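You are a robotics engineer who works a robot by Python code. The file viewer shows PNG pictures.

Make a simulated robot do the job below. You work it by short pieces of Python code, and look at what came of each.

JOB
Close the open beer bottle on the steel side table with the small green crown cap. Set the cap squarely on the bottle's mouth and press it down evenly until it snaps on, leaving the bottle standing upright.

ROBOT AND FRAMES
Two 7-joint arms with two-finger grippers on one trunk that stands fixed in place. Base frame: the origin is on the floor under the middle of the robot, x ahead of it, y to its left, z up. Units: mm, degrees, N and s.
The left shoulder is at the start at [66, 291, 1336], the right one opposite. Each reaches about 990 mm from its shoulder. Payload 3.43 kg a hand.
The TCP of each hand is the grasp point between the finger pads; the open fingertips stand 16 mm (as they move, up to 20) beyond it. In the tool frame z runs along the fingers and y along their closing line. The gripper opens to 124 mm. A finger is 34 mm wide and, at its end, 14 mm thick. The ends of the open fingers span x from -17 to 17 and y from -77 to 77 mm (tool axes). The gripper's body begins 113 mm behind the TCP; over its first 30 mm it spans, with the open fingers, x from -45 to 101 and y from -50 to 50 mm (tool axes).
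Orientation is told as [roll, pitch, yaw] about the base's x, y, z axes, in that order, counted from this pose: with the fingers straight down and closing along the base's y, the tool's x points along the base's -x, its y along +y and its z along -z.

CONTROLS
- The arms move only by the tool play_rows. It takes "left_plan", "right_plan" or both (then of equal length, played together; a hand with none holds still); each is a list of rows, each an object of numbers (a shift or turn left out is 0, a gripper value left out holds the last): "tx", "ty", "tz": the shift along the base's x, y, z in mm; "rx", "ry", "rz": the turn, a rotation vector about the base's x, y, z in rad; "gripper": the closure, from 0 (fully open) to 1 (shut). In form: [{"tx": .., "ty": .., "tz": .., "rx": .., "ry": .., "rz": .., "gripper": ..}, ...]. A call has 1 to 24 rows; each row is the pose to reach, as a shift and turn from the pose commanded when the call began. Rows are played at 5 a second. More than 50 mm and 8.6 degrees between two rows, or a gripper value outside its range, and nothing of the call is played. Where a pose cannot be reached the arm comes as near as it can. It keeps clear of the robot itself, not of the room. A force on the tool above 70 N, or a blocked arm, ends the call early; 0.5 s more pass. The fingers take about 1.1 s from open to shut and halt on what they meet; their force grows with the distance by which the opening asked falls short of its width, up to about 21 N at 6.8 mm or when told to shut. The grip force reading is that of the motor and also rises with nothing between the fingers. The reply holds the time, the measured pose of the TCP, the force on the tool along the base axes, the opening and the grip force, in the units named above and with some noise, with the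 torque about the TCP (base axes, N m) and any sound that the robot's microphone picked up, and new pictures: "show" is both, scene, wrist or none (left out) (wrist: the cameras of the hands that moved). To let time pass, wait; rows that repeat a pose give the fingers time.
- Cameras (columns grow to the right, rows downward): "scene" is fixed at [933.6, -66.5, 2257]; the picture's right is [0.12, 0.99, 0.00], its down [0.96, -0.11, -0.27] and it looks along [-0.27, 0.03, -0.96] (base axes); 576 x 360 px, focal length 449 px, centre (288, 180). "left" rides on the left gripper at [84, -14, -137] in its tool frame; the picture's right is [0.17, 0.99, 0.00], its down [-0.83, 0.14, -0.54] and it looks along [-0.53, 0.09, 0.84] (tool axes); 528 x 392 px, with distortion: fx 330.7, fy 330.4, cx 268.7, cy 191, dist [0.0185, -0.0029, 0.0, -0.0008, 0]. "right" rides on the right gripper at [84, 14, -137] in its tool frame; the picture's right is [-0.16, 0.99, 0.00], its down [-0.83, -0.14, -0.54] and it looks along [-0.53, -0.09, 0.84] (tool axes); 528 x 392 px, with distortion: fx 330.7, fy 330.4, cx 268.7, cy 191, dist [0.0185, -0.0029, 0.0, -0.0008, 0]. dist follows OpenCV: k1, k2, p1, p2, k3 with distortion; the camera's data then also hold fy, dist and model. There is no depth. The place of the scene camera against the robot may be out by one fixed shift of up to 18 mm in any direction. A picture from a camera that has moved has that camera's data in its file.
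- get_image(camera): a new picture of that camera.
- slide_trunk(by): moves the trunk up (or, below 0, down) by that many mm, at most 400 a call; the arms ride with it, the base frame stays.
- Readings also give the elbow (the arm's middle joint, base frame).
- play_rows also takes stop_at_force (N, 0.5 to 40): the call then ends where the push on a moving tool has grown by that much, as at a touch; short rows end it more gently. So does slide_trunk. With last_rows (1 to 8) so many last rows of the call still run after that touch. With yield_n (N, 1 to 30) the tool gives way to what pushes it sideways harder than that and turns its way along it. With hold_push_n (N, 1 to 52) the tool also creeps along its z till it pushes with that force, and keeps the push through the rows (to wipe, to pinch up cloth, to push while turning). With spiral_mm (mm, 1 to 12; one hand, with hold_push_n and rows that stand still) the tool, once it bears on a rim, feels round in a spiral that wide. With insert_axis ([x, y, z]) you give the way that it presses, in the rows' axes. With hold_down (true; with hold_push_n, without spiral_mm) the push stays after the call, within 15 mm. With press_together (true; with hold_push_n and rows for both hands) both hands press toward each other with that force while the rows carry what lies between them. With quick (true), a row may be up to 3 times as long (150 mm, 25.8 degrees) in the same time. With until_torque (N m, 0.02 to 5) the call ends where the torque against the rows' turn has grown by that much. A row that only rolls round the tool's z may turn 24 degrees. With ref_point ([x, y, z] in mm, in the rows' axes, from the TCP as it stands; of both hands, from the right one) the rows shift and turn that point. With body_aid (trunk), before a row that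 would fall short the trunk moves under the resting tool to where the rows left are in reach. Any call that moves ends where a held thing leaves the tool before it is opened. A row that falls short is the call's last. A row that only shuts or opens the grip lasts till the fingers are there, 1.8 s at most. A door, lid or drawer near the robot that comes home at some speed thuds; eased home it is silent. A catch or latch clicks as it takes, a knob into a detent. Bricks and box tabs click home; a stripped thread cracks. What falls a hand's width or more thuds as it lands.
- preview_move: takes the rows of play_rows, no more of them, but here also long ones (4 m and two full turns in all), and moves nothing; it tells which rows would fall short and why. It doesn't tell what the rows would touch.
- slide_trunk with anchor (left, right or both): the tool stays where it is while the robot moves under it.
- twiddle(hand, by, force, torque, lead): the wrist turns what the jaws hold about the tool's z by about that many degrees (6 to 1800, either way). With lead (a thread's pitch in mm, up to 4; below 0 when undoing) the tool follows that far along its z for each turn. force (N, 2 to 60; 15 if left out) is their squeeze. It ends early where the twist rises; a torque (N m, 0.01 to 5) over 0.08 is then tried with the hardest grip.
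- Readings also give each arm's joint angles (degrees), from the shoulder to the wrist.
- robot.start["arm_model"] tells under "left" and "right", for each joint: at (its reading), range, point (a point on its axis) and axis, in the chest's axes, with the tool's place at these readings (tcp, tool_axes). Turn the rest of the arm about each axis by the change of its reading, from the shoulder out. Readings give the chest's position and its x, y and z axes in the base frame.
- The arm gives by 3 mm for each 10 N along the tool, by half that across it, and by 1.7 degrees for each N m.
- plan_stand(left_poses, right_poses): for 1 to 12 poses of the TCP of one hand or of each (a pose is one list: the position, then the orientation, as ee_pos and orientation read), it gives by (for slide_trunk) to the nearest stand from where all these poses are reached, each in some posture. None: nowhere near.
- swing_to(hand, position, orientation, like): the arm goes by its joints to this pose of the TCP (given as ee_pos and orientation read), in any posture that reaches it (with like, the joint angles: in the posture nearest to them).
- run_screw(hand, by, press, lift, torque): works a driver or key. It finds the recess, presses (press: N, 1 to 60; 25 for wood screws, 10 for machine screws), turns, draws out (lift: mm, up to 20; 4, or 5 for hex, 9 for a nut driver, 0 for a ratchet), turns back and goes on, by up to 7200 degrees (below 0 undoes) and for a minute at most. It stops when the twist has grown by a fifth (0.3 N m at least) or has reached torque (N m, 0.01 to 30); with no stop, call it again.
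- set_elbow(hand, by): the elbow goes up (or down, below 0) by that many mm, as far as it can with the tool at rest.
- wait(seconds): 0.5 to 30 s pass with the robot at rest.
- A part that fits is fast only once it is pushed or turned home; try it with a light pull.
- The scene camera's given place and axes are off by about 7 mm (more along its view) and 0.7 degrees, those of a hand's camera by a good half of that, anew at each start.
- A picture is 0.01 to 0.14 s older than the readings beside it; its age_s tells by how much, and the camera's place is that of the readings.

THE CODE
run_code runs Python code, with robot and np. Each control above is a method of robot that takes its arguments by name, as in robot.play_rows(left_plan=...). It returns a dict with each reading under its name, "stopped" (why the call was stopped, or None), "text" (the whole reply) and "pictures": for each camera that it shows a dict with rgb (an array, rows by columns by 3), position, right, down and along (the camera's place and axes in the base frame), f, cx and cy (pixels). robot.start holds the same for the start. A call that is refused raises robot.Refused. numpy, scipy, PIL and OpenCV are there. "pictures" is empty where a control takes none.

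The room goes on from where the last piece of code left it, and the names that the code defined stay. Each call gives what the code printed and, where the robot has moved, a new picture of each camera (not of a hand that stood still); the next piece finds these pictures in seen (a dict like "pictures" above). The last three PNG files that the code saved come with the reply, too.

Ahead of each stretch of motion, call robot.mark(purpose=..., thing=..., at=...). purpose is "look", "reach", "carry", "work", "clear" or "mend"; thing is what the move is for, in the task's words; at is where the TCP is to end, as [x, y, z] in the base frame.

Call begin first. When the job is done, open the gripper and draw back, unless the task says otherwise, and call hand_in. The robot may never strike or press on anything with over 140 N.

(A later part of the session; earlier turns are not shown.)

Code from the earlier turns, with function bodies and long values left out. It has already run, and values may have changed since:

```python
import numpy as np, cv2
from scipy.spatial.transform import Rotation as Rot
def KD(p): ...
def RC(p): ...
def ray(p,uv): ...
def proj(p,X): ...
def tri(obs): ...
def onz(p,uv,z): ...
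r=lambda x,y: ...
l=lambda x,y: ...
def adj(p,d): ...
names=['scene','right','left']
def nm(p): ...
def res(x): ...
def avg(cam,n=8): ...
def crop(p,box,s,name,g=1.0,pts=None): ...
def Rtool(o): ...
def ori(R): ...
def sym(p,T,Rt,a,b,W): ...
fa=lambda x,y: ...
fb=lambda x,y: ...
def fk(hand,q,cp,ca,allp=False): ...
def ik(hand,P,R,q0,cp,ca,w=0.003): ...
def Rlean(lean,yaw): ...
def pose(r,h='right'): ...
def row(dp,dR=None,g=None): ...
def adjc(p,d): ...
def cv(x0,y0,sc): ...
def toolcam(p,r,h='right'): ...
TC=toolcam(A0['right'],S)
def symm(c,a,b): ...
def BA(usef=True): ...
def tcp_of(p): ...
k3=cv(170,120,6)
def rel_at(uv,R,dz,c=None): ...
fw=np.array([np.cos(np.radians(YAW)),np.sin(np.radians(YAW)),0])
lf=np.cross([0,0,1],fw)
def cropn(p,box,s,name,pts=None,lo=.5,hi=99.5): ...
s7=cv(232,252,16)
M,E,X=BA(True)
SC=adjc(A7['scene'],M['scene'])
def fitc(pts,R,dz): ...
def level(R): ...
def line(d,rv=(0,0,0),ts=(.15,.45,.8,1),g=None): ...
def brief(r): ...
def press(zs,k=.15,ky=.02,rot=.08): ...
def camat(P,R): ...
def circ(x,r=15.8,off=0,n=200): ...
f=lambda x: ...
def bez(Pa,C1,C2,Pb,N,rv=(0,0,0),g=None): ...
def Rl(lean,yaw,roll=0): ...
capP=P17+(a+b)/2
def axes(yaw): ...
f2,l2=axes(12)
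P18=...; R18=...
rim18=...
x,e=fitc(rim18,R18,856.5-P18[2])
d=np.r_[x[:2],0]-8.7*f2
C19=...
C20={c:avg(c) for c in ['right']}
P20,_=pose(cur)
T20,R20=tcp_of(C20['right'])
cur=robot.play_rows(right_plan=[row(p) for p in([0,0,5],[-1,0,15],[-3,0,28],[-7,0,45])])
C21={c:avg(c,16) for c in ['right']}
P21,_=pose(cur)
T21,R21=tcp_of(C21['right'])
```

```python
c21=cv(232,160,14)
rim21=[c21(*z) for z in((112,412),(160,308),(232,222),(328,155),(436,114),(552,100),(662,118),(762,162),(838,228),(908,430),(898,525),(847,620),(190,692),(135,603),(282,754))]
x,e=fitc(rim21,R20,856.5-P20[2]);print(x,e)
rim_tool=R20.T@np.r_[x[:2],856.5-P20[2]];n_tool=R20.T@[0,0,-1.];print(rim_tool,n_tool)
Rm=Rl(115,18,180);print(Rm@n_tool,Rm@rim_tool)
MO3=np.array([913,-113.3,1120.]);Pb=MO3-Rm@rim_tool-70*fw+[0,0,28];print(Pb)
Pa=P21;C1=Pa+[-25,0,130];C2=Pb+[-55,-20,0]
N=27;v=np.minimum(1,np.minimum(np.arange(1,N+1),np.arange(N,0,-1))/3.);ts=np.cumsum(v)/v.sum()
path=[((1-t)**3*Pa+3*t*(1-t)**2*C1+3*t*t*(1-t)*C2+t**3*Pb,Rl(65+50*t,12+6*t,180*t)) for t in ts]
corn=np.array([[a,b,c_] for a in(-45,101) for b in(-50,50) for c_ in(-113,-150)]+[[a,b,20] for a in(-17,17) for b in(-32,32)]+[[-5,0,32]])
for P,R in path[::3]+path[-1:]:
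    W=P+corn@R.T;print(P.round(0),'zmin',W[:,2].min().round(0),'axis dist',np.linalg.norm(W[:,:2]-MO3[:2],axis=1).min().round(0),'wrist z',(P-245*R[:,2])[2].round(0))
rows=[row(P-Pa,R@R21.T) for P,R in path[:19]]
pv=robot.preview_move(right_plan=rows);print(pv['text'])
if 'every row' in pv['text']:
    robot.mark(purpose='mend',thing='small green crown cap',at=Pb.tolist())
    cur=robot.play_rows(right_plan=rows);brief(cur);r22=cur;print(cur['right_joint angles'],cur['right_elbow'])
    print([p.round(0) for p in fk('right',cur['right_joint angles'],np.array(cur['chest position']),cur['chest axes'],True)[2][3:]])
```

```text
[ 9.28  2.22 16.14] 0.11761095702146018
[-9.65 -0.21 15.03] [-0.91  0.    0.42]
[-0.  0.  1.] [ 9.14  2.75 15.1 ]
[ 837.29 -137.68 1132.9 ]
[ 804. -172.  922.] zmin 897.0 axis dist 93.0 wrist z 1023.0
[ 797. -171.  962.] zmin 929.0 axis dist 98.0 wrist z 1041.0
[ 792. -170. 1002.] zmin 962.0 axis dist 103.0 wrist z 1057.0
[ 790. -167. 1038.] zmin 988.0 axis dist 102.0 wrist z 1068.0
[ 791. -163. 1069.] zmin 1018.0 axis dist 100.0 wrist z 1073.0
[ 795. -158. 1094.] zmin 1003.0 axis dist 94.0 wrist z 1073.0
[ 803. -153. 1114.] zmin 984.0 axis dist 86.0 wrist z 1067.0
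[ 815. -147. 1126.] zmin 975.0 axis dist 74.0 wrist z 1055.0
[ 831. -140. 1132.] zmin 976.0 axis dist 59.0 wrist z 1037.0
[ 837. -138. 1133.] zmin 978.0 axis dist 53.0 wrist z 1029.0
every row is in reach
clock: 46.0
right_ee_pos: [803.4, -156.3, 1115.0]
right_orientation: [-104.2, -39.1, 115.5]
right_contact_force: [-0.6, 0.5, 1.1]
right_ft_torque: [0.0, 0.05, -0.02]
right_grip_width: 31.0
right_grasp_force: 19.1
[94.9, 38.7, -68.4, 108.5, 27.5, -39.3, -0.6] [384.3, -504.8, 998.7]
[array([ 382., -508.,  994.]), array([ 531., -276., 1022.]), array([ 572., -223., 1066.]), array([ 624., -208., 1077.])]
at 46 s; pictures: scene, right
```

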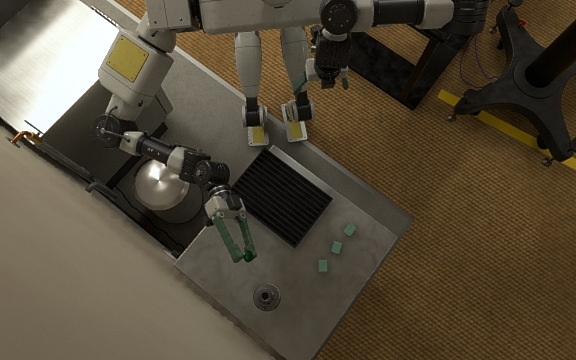

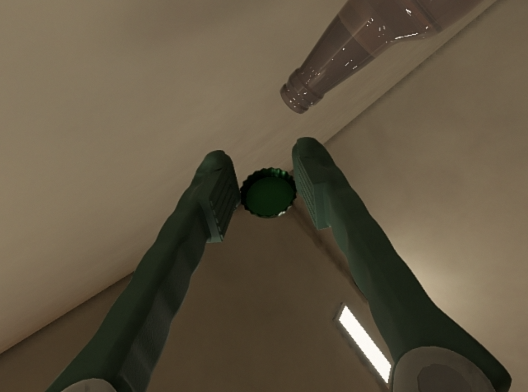

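```python
C22={c:avg(c,8) for c in ['right']};P22,R22=pose(cur)
Pc,Rc=path[18]
rows=[row(P-Pc,R@Rc.T) for P,R in path[19:]]
pv=robot.preview_move(right_plan=rows+[row(Pb+70*fw-Pc,Rm@Rc.T),row(Pb+70*fw-Pc+[0,0,-40],Rm@Rc.T)]);print(pv['text'])
def arm(): print(cur['right_joint angles'],[p.round(0) for p in fk('right',cur['right_joint angles'],np.array(cur['chest position']),cur['chest axes'],True)[2][3:]])
if 'every row' in pv['text']:
    cur=robot.play_rows(right_plan=rows);brief(cur);r23=cur;arm()
    C23={c:avg(c,16) for c in names};P23,_=pose(cur);T23,R23=tcp_of(C23['right']);print(T23,R23@n_tool*57.3)
    crop(C23['right'],(160,40,380,240),5,'a.png',.55)
    cropn(C23['scene'],(232,252,292,316),16,'b.png')
    crop(C23['left'],(0,0,528,392),2,'c.png',.6)
```

```text
every row is in reach
clock: 47.9
right_ee_pos: [837.1, -138.6, 1133.9]
right_orientation: [179.8, -64.8, -161.8]
right_contact_force: [-0.2, -0.5, -0.4]
right_ft_torque: [0.01, 0.0, -0.03]
right_grip_width: 31.0
right_grasp_force: 18.4
[87.5, 27.8, -59.1, 94.4, 32.9, -17.3, 40.3] [array([ 390., -446.,  942.]), array([ 573., -241.,  979.]), array([ 626., -207., 1028.]), array([ 674., -192., 1051.])]
[ 836.55 -139.53 1132.61] [-0.2  0.  57.3]
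at 48 s; pictures: scene, right, a.png, b.png, c.png
```

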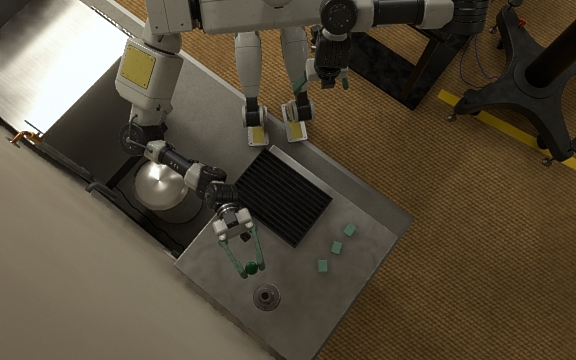

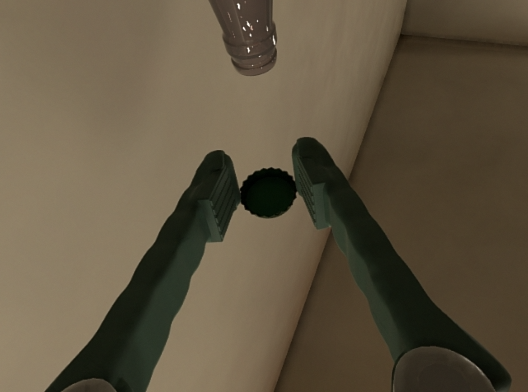

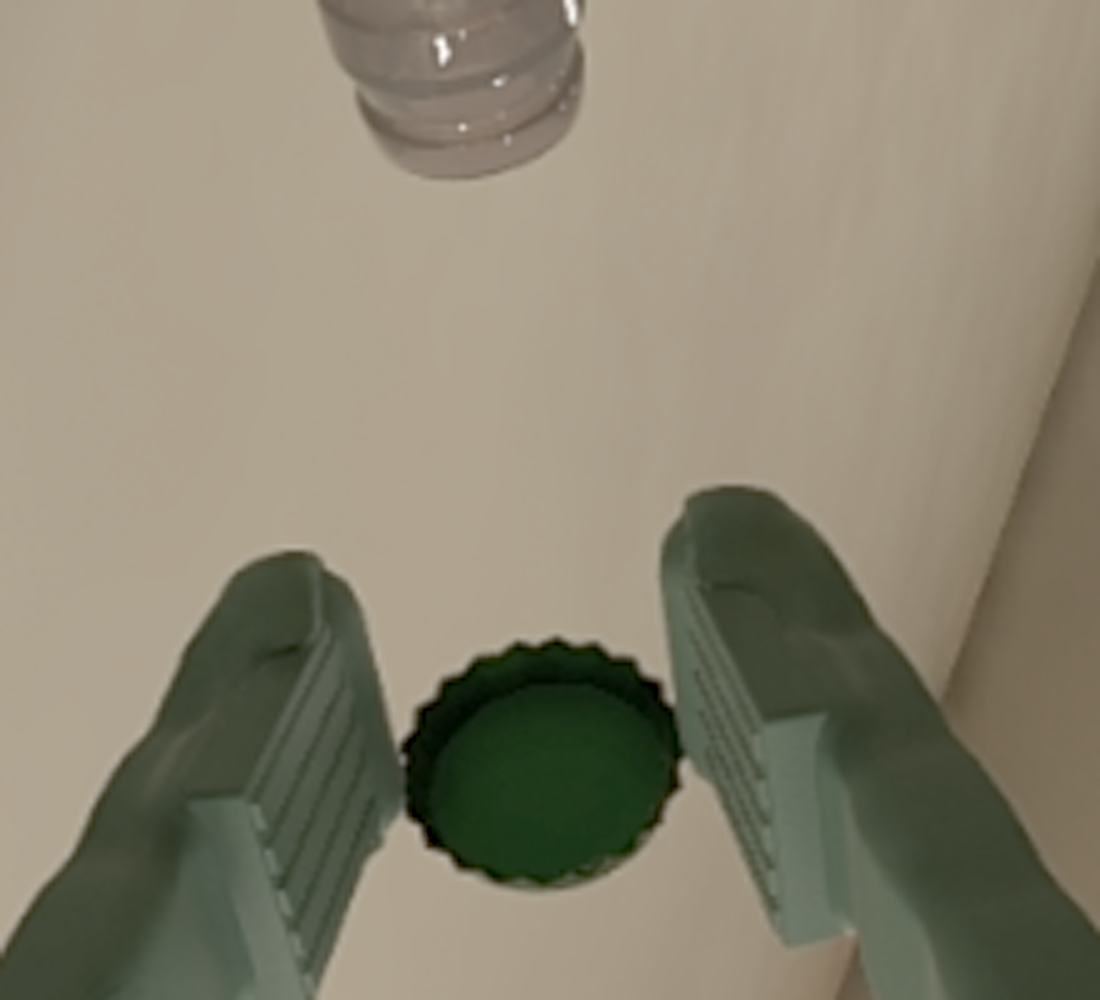

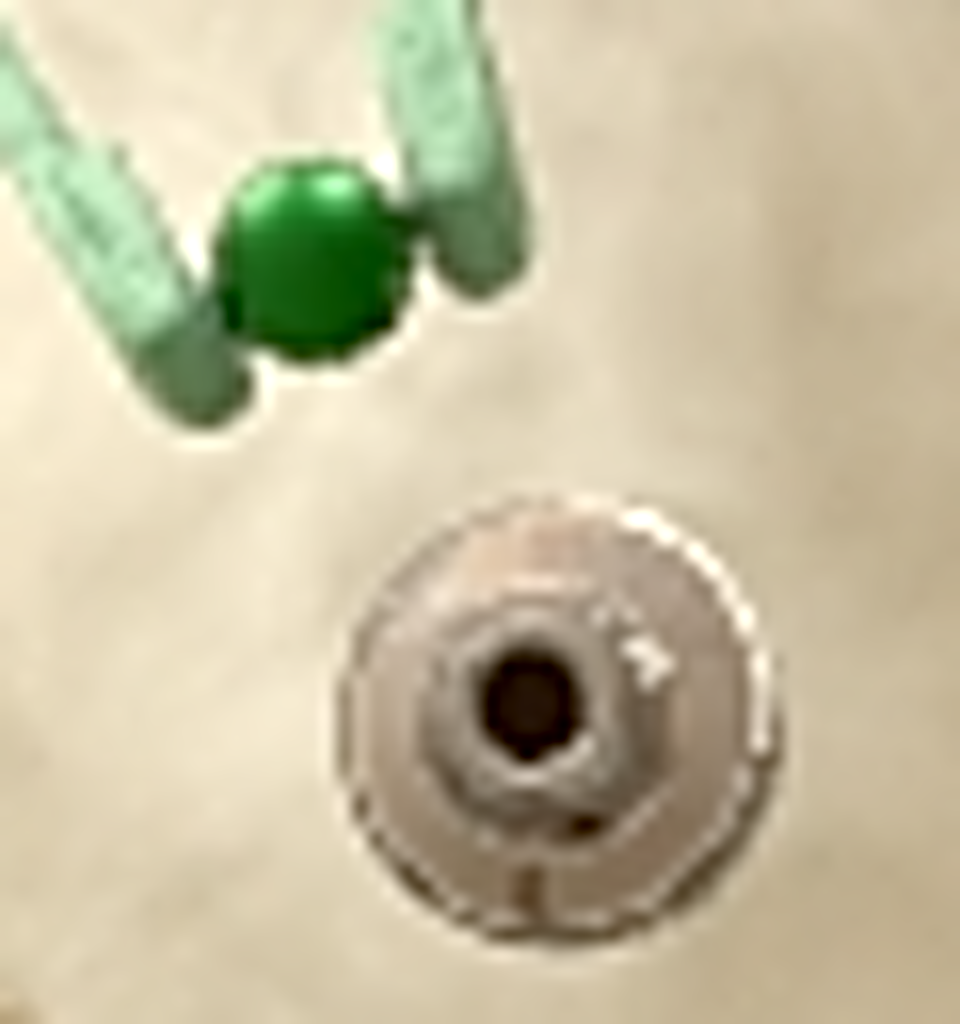

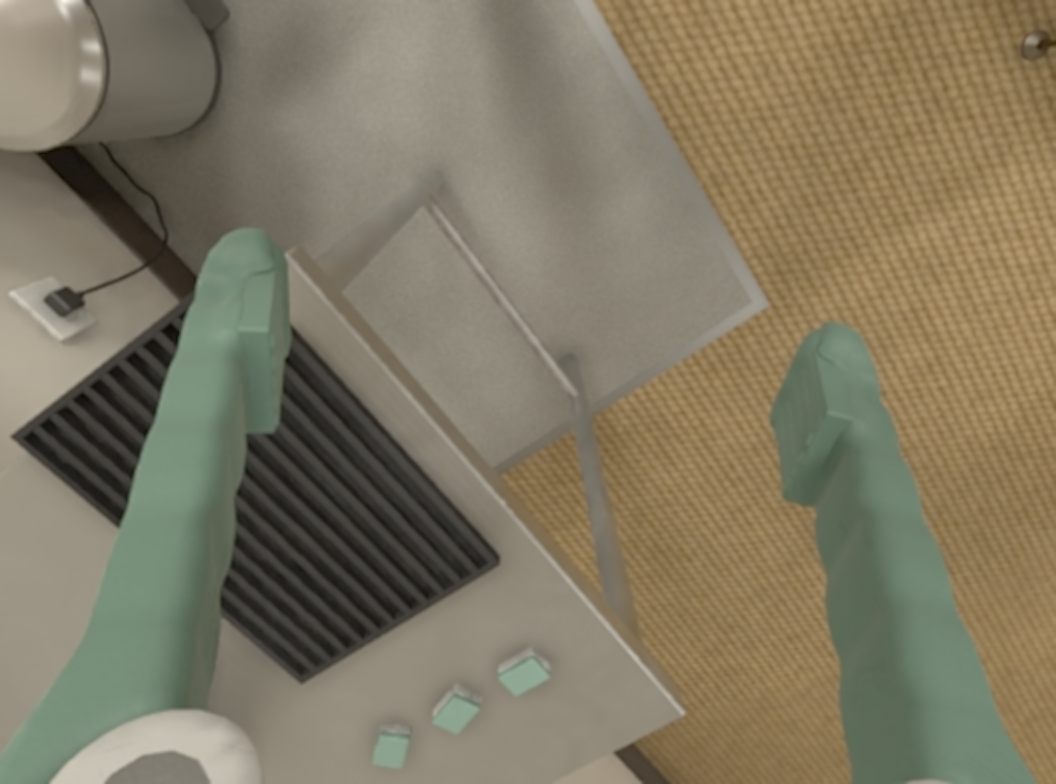

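```python
ms=onz(SC,s7(529,701),1115);ds=ms-onz(SC,s7(315,260),P23[2]+17);print(ds,P23+R23@rim_tool+ds)
d=np.r_[ds[:2],0]
robot.mark(purpose='carry',thing='small green crown cap',at=[float(P23[0]+d[0]),float(P23[1]+d[1]),1100])
cur=robot.play_rows(right_plan=line(d,(0,0,0),(.08,.25,.48,.71,.88,.97,1)));brief(cur);r24=cur;arm()
C24={c:avg(c,16) for c in ('scene','right')};P24,_=pose(cur);T24,R24=tcp_of(C24['right']);print(T24,R24@n_tool*57.3)
ring=[s7(529,701)+6.5*np.array([np.cos(t),np.sin(t)]) for t in np.linspace(0,6.28,60)]
crop(C24['right'],(170,80,370,240),6,'a.png',.55)
cropn(C24['scene'],(232,252,292,316),16,'b.png',pts=ring)
```

```text
[ 67.03  23.51 -35.9 ] [ 913.22 -112.35 1113.13]
clock: 49.7
right_ee_pos: [904.8, -115.1, 1133.9]
right_orientation: [179.6, -65.1, -161.7]
right_contact_force: [-0.1, 0.6, -0.7]
right_ft_torque: [0.01, -0.01, -0.01]
right_grip_width: 31.0
right_grasp_force: 18.6
[93.1, 19.8, -59.0, 77.4, 29.3, -11.3, 44.4] [array([ 424., -395.,  960.]), array([ 633., -216.,  987.]), array([ 693., -185., 1030.]), array([ 740., -169., 1053.])]
[ 902.74 -116.1  1135.01] [ 0.18  0.05 57.3 ]
at 50 s; pictures: scene, right, a.png, b.png
```

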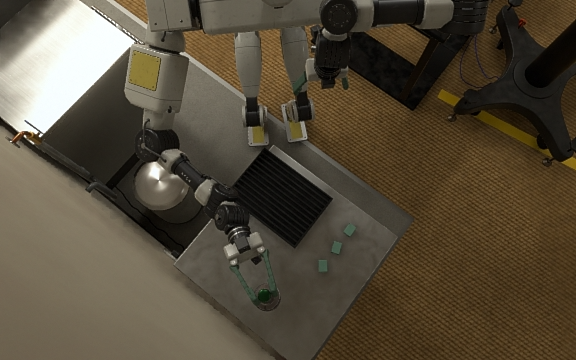

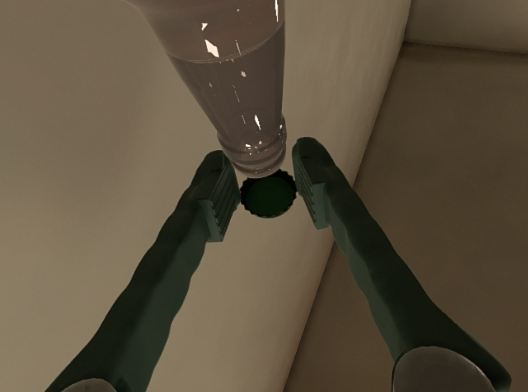

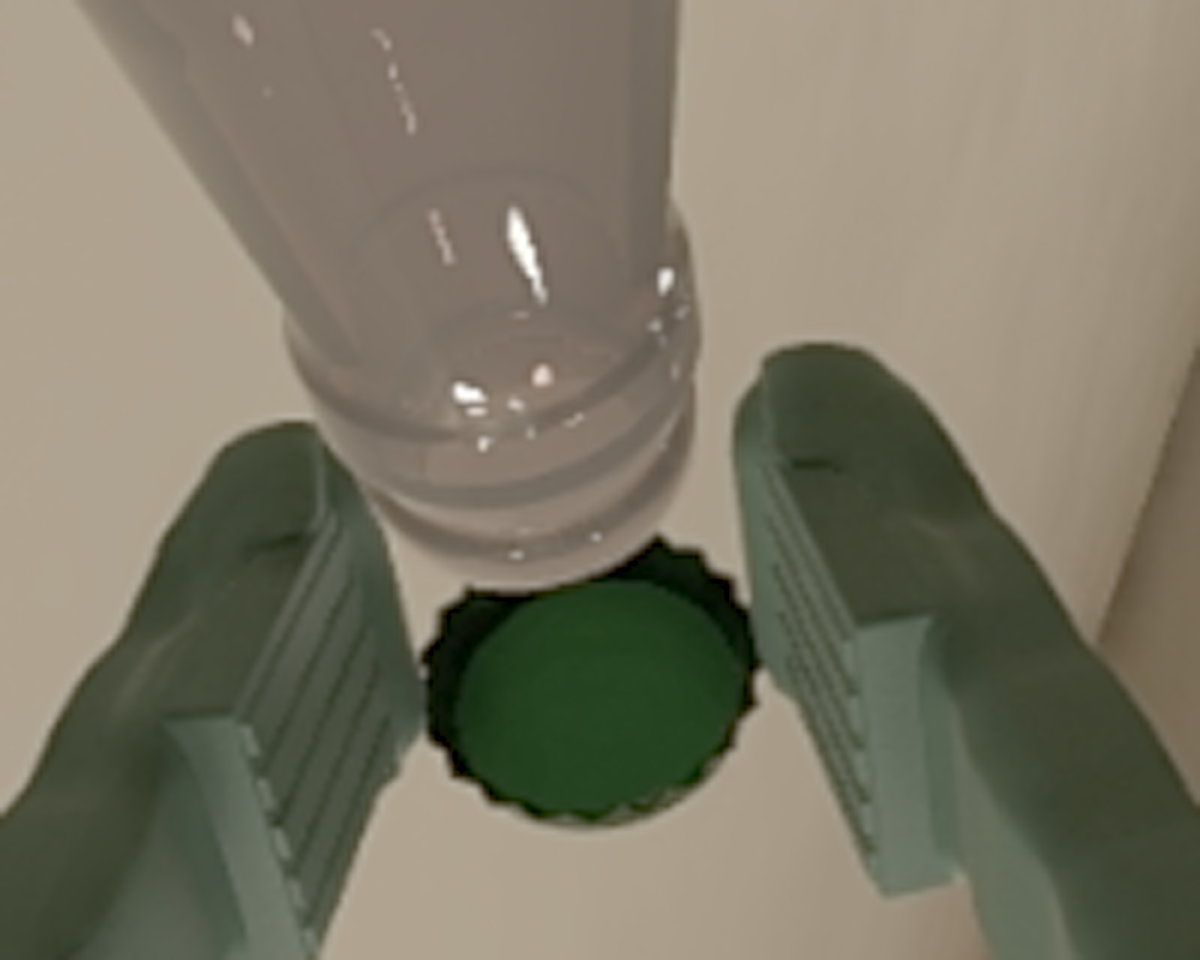

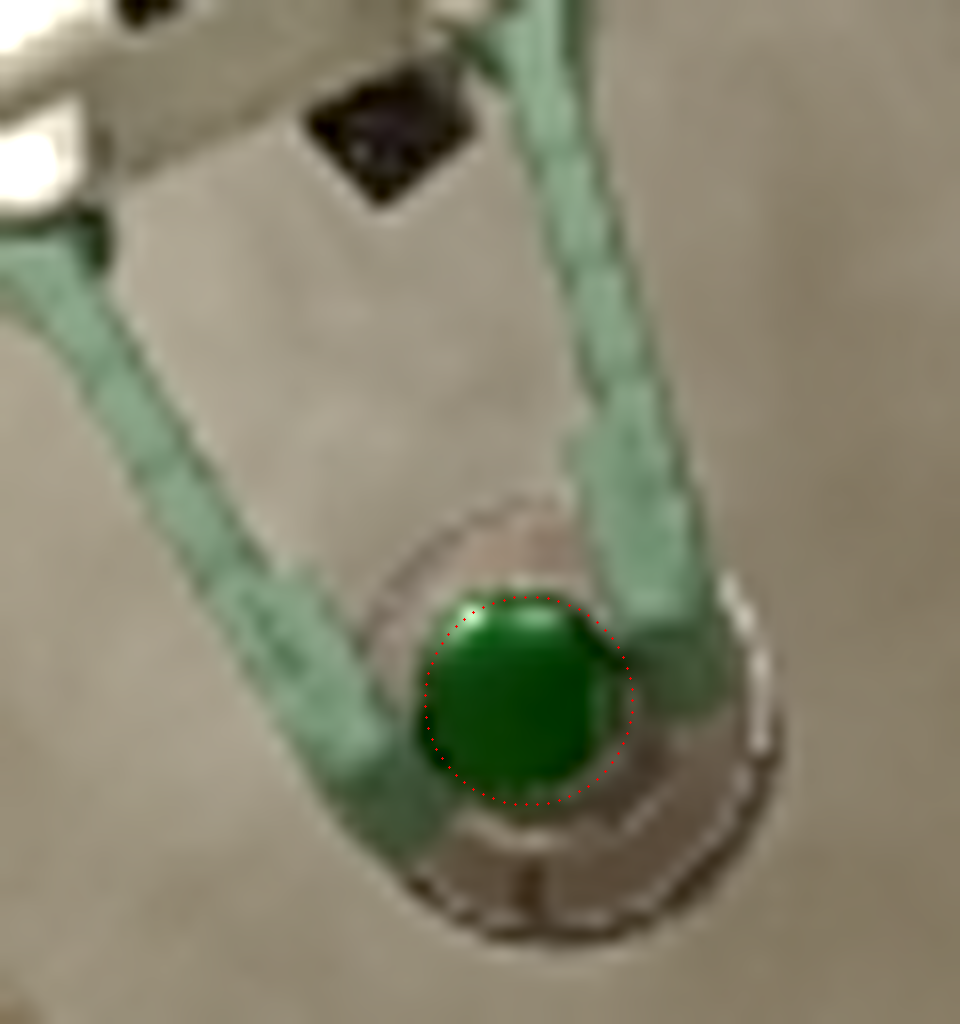

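```python
k4=cv(170,80,6)
lip24=[k4(*z) for z in((385,522),(410,555),(450,580),(500,590),(550,585),(600,568),(640,540),(672,500),(690,455),(697,405))]
for zm in(1117,1120,1123):
    x,e=fitc(lip24,R24,zm-2-P24[2]);o=x[:2]-(R24@rim_tool)[:2];print(zm,o@fw[:2],o@lf[:2],x[2],e)
def side(uv,R):
    c=adjc(TC,M['right']);o,d=ray(c,uv);o=R@(o-rim_tool);d=R@d;n=np.array([-d[1],d[0]]);n/=np.linalg.norm(n);t=-(o[:2]@d[:2])/(d[:2]@d[:2]);return round(o[:2]@n,2),round(o[2]+t*d[2],1)
for a,b in(((284,335),(699,290)),((280,300),(670,200)),((180,150),(675,100)),((110,50),(680,10))):print(side(k4(*a),R24),side(k4(*b),R24))
```

```text
1117 -1.7174291150863572 0.5362418803761185 12.826343995715236 0.27550426950513696
1120 0.7637342666630277 0.12665405828417664 13.15127975801791 0.2824837479671073
1123 3.2448976567109993 -0.28293377202938824 13.47621552664359 0.2894632264290732
(np.float64(-14.11), np.float64(-53.2)) (np.float64(15.21), np.float64(-46.6))
(np.float64(-13.45), np.float64(-56.3)) (np.float64(14.18), np.float64(-55.6))
(np.float64(-15.63), np.float64(-71.2)) (np.float64(15.51), np.float64(-64.3))
(np.float64(-17.04), np.float64(-79.8)) (np.float64(16.62), np.float64(-71.4))
at 50 s; pictures: none, as the robot has not moved
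```

```python
cur=robot.play_rows(right_plan=[row(.2*lf+[0,0,-z]) for z in(4,8,12,16,20,23,25)],stop_at_force=2.5);brief(cur);r25=cur;arm()
C25={c:avg(c,16) for c in ('scene','right')};P25,_=pose(cur);T25,R25=tcp_of(C25['right']);print(T25,R25@n_tool*57.3)
crop(C25['right'],(170,80,370,240),6,'a.png',.55)
cropn(C25['scene'],(232,252,292,316),16,'b.png',pts=ring,hi=96)
```

```text
clock: 51.4
right_ee_pos: [903.4, -116.5, 1106.5]
right_orientation: [179.6, -65.1, -161.7]
right_contact_force: [-0.5, -0.5, 0.2]
right_ft_torque: [0.01, -0.04, 0.04]
right_grip_width: 31.0
right_grasp_force: 18.8
[91.0, 19.2, -59.2, 75.8, 30.8, -8.5, 44.0] [array([ 418., -391.,  948.]), array([ 630., -214.,  962.]), array([ 692., -185., 1003.]), array([ 740., -170., 1027.])]
[ 901.66 -116.69 1106.32] [ 0.19 -0.04 57.3 ]
at 51 s; pictures: scene, right, a.png, b.png
```

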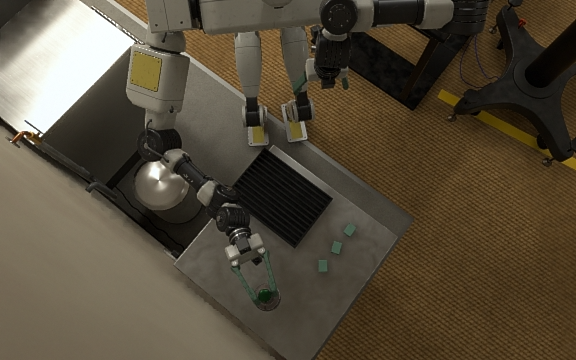

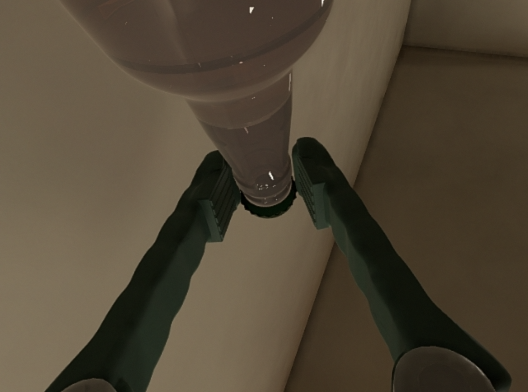

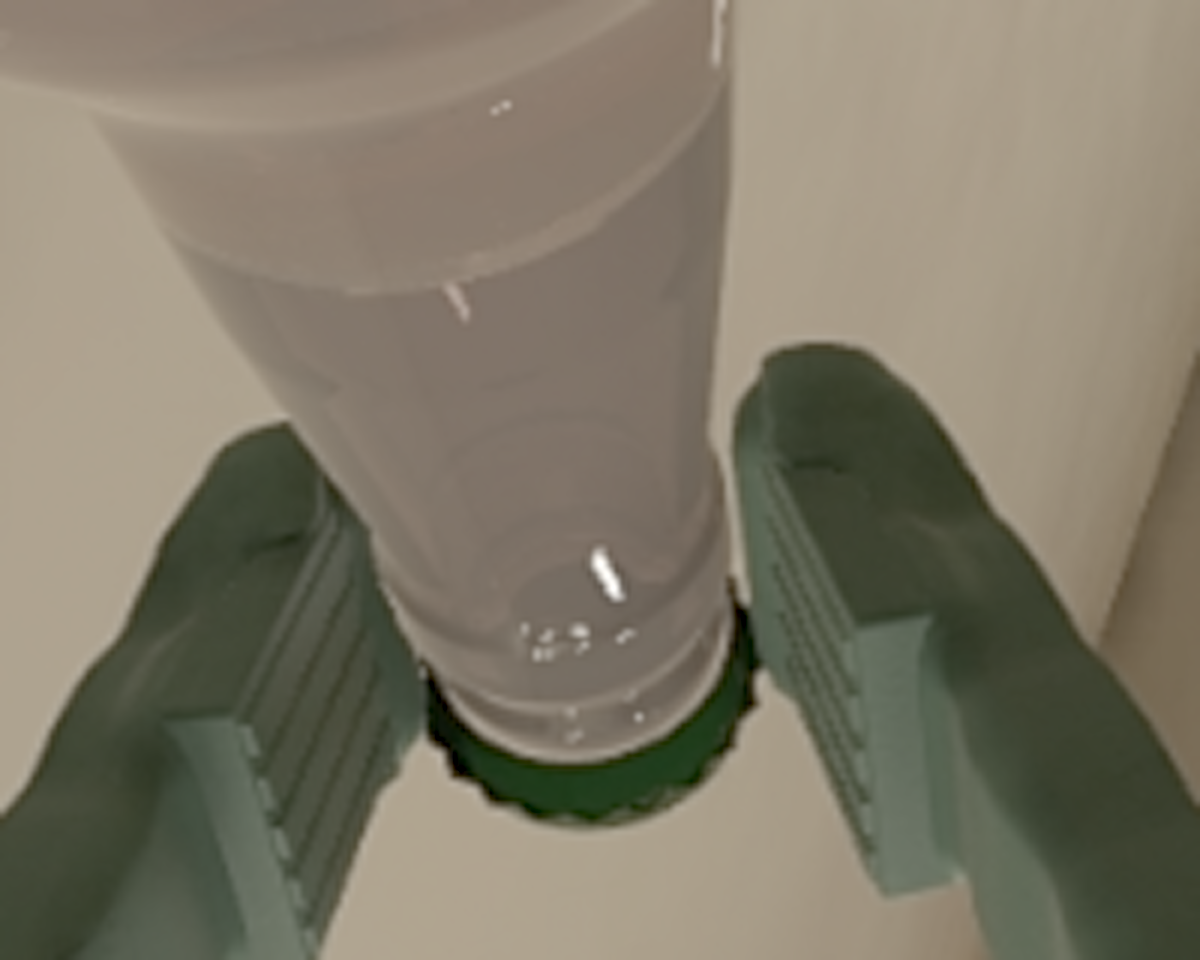

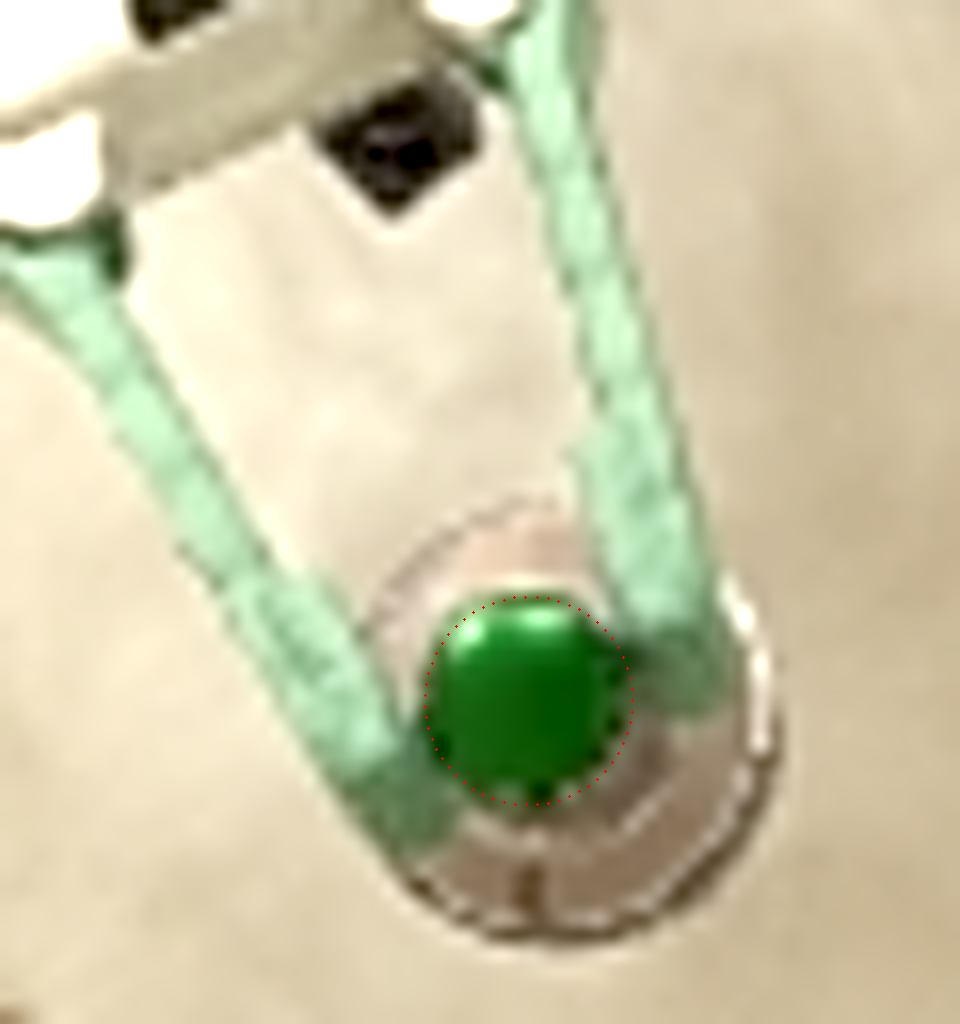

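```python
lip25=[k4(*z) for z in((440,685),(460,718),(495,745),(540,761),(585,763),(630,751),(675,725),(710,688),(730,645),(735,610))]
for zm in(1118,1120,1122):
    x,e=fitc(lip25,R25,zm-2-P25[2]);o=x[:2]-(R25@rim_tool)[:2];print(zm,o@fw[:2],o@lf[:2],x[2],e)
cur=robot.play_rows(right_plan=[row(1.0*fw+.4*lf+[0,0,-z]) for z in(.7,2,3,4,5,6,7,8,9,10,11,12)],stop_at_force=2.5);brief(cur);r26=cur;arm()
C26={c:avg(c,16) for c in ('scene','right')};P26,_=pose(cur);T26,R26=tcp_of(C26['right'])
crop(C26['right'],(170,80,370,240),6,'a.png',.55)
cropn(C26['scene'],(232,252,292,316),16,'b.png',pts=ring,hi=96)
```

```text
1118 0.3833579162393702 0.24417095857951363 13.685610755030522 0.12157924939748373
1120 1.7454091384695138 0.016987246203183613 13.87203080276515 0.12323535453400365
1122 3.107460376911026 -0.21019646091278896 14.058450860248193 0.12489145967052324
clock: 54.3
right_ee_pos: [904.5, -114.4, 1098.7]
right_orientation: [179.6, -65.1, -161.7]
right_contact_force: [-0.1, 0.0, 2.1]
right_ft_torque: [0.0, -0.02, -0.01]
right_grip_width: 31.0
right_grasp_force: 19.1
stopped in row 12 (right hand): the force on the tool changed by as much as was asked; the commanded pose now lies on the row's line, as far along as the tool got
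[90.4, 18.7, -59.2, 75.0, 31.1, -7.6, 43.8] [array([ 416., -388.,  944.]), array([ 629., -212.,  955.]), array([ 693., -183.,  995.]), array([ 740., -168., 1018.])]
at 54 s; pictures: scene, right, a.png, b.png
```

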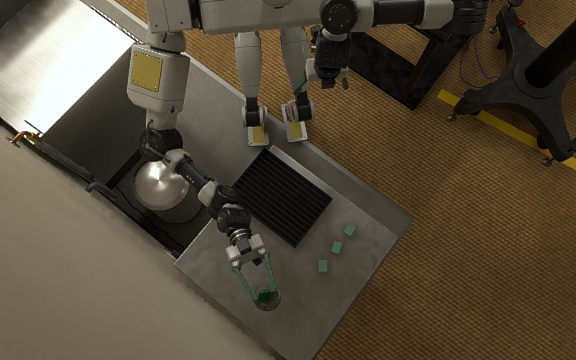

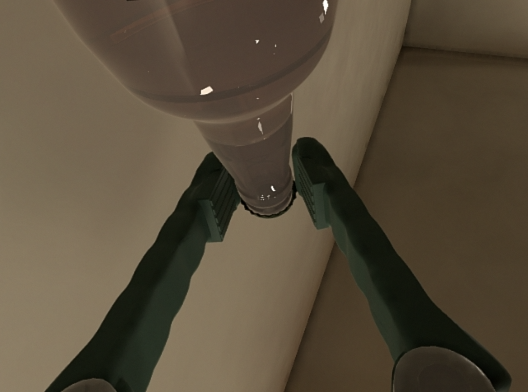

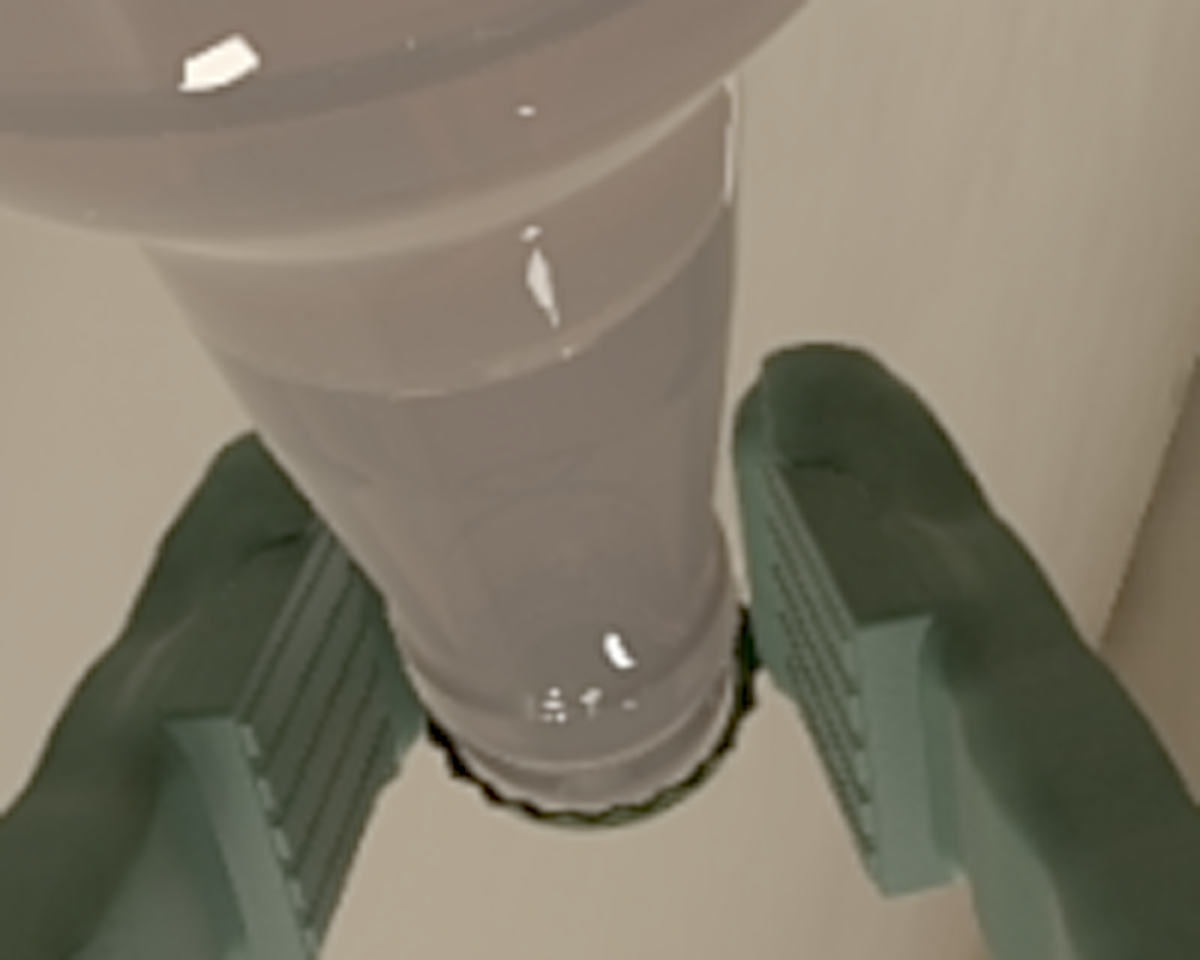

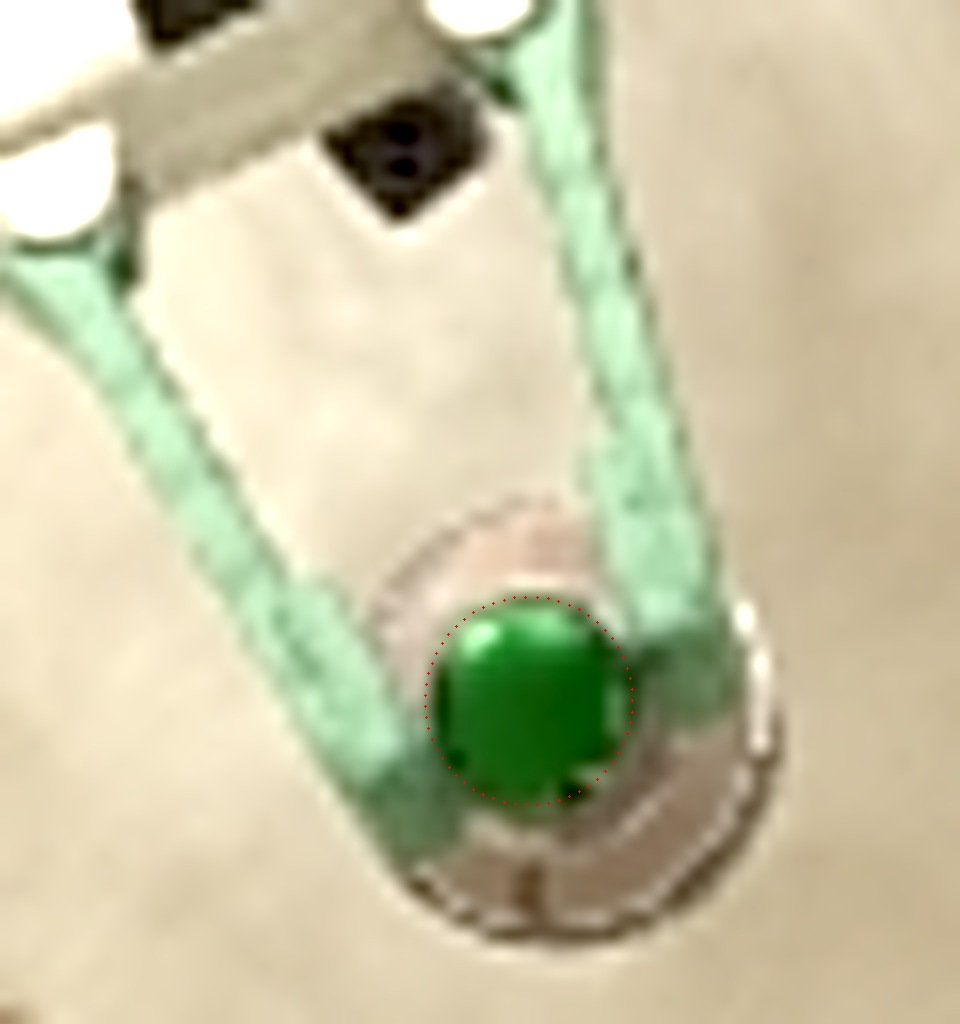

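```python
capC=P26+R26@rim_tool;print(capC)
Pb=np.r_[capC[:2],1157]-3.5*fw
ts=np.array([.04,.12,.23,.35,.47,.59,.71,.83,.93,1]);hs=np.array([.06,.2,.42,.66,.86,.98,1.02,1.02,1.01,1]);gs=[.54,.54,.54,.54,.54,.58,.68,.8,.92,1]
rows=[row((Pb-P26)*np.array([t,t,h]),Rot.from_rotvec(lf*np.radians(60*t)).as_matrix(),g) for t,h,g in zip(ts,hs,gs)]
Rp=Rot.from_rotvec(lf*np.radians(60)).as_matrix();print((Rp@R26)[:,2])
pv=robot.preview_move(right_plan=rows+[row(Pb-P26+8*fw+[0,0,-60],Rp)]);print(pv['text'])
robot.mark(purpose='clear',thing='small green crown cap',at=P26.tolist())
cur=robot.play_rows(right_plan=[row([0,0,.6],None,.77),row([0,0,1.2],None,.72),row([0,0,1.6],None,.64),row([0,0,2],None,.56)]);brief(cur);r27=cur
C27={c:avg(c,8) for c in ('scene','right')}
crop(C27['right'],(170,80,370,240),6,'a.png',.55)
cropn(C27['scene'],(232,252,292,316),16,'b.png',pts=ring,hi=96)
```

```text
[ 913.67 -111.71 1113.79]
[ 0.78  0.25 -0.57]
every row is in reach
clock: 55.4
right_ee_pos: [905.3, -115.4, 1101.4]
right_orientation: [179.6, -65.1, -161.7]
right_contact_force: [0.1, 1.0, -0.6]
right_ft_torque: [-0.01, 0.0, -0.01]
right_grip_width: 54.3
right_grasp_force: 0.2
at 55 s; pictures: scene, right, a.png, b.png
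```

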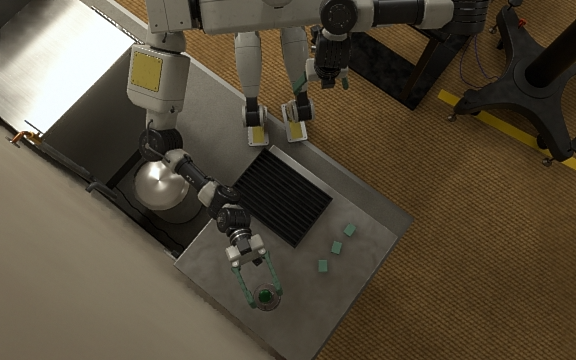

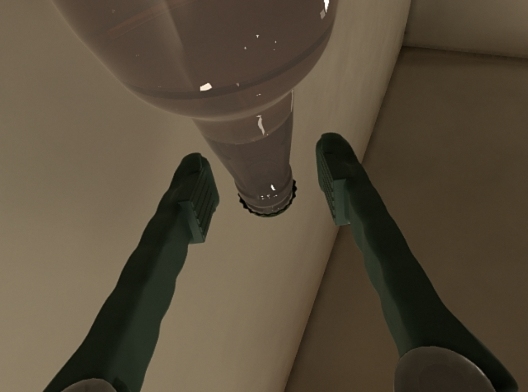

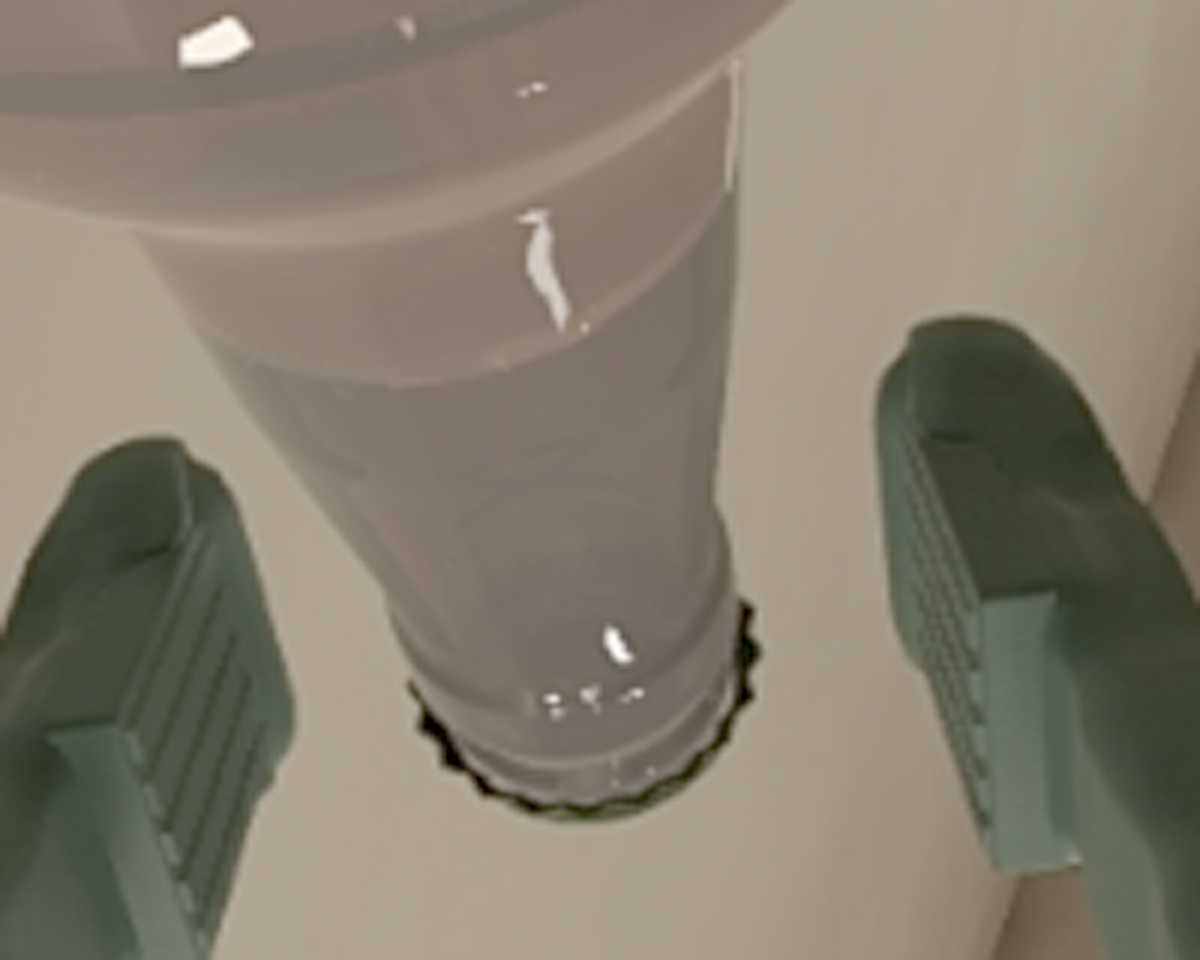

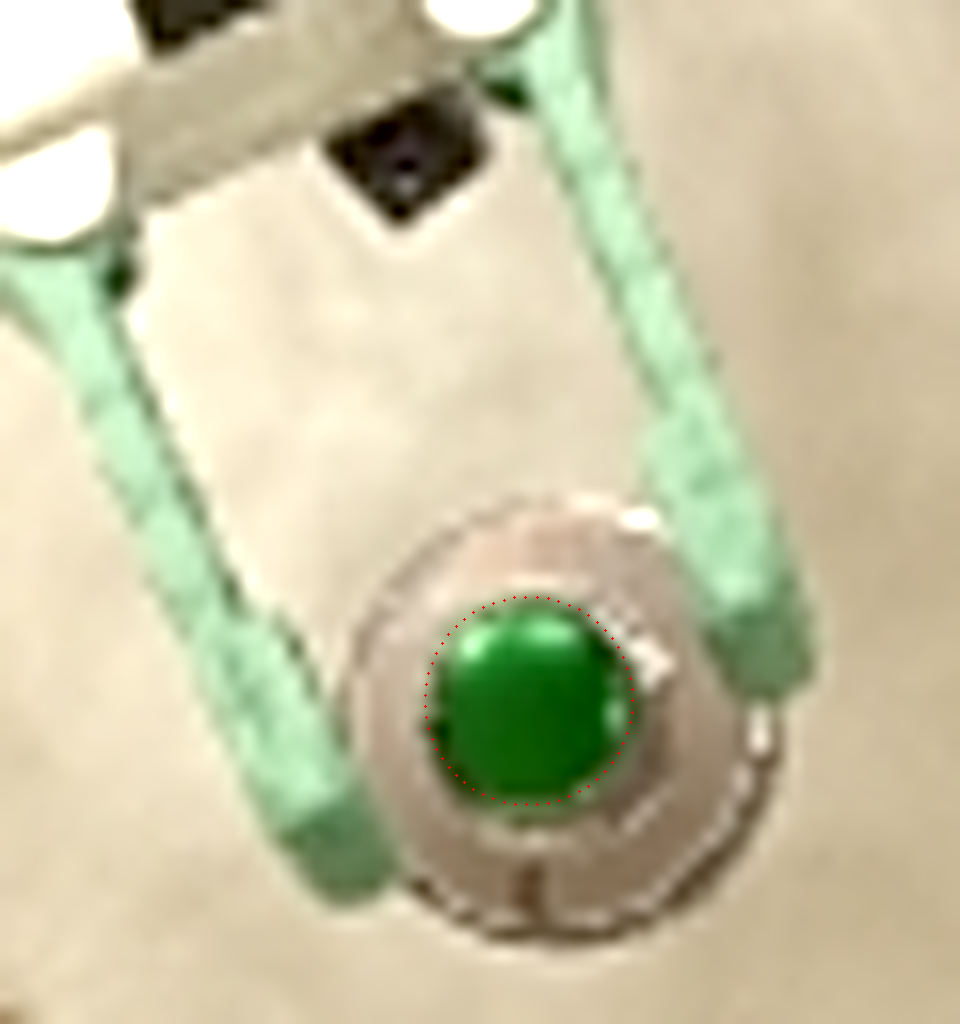

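```python
P27,_=pose(cur);capC=np.array([913.6,-112.4,1121]);Pb=np.r_[capC[:2],1157]-3.5*fw
gs=[.54,.54,.54,.54,.54,.56,.64,.76,.9,1]
rows=[row((Pb-P27)*np.array([t,t,h]),Rot.from_rotvec(lf*np.radians(60*t)).as_matrix(),g) for t,h,g in zip(ts,hs,gs)]
robot.mark(purpose='reach',thing='small green crown cap',at=Pb.tolist())
cur=robot.play_rows(right_plan=rows);brief(cur);r28=cur;arm()
C28={c:avg(c,16) for c in ('scene','right')};P28,_=pose(cur);T28,R28=tcp_of(C28['right']);print(Pb,T28)
crop(C28['right'],(190,60,350,220),6,'a.png',.55)
cropn(C28['scene'],(232,252,292,316),16,'b.png',pts=ring,hi=96)
```

```text
clock: 57.9
right_ee_pos: [911.0, -112.3, 1157.0]
right_orientation: [0.3, -54.9, 17.9]
right_contact_force: [-0.2, -1.0, 0.9]
right_ft_torque: [-0.03, 0.01, 0.0]
right_grip_width: 0.0
right_grasp_force: 18.1
[122.5, 8.3, -31.8, 55.1, -69.0, -50.6, 80.7] [array([ 486., -329., 1153.]), array([ 693., -248., 1317.]), array([ 719., -175., 1296.]), array([ 762., -161., 1265.])]
[ 910.27 -113.48 1157.  ] [ 909.88 -112.55 1157.42]
at 58 s; pictures: scene, right, a.png, b.png
```

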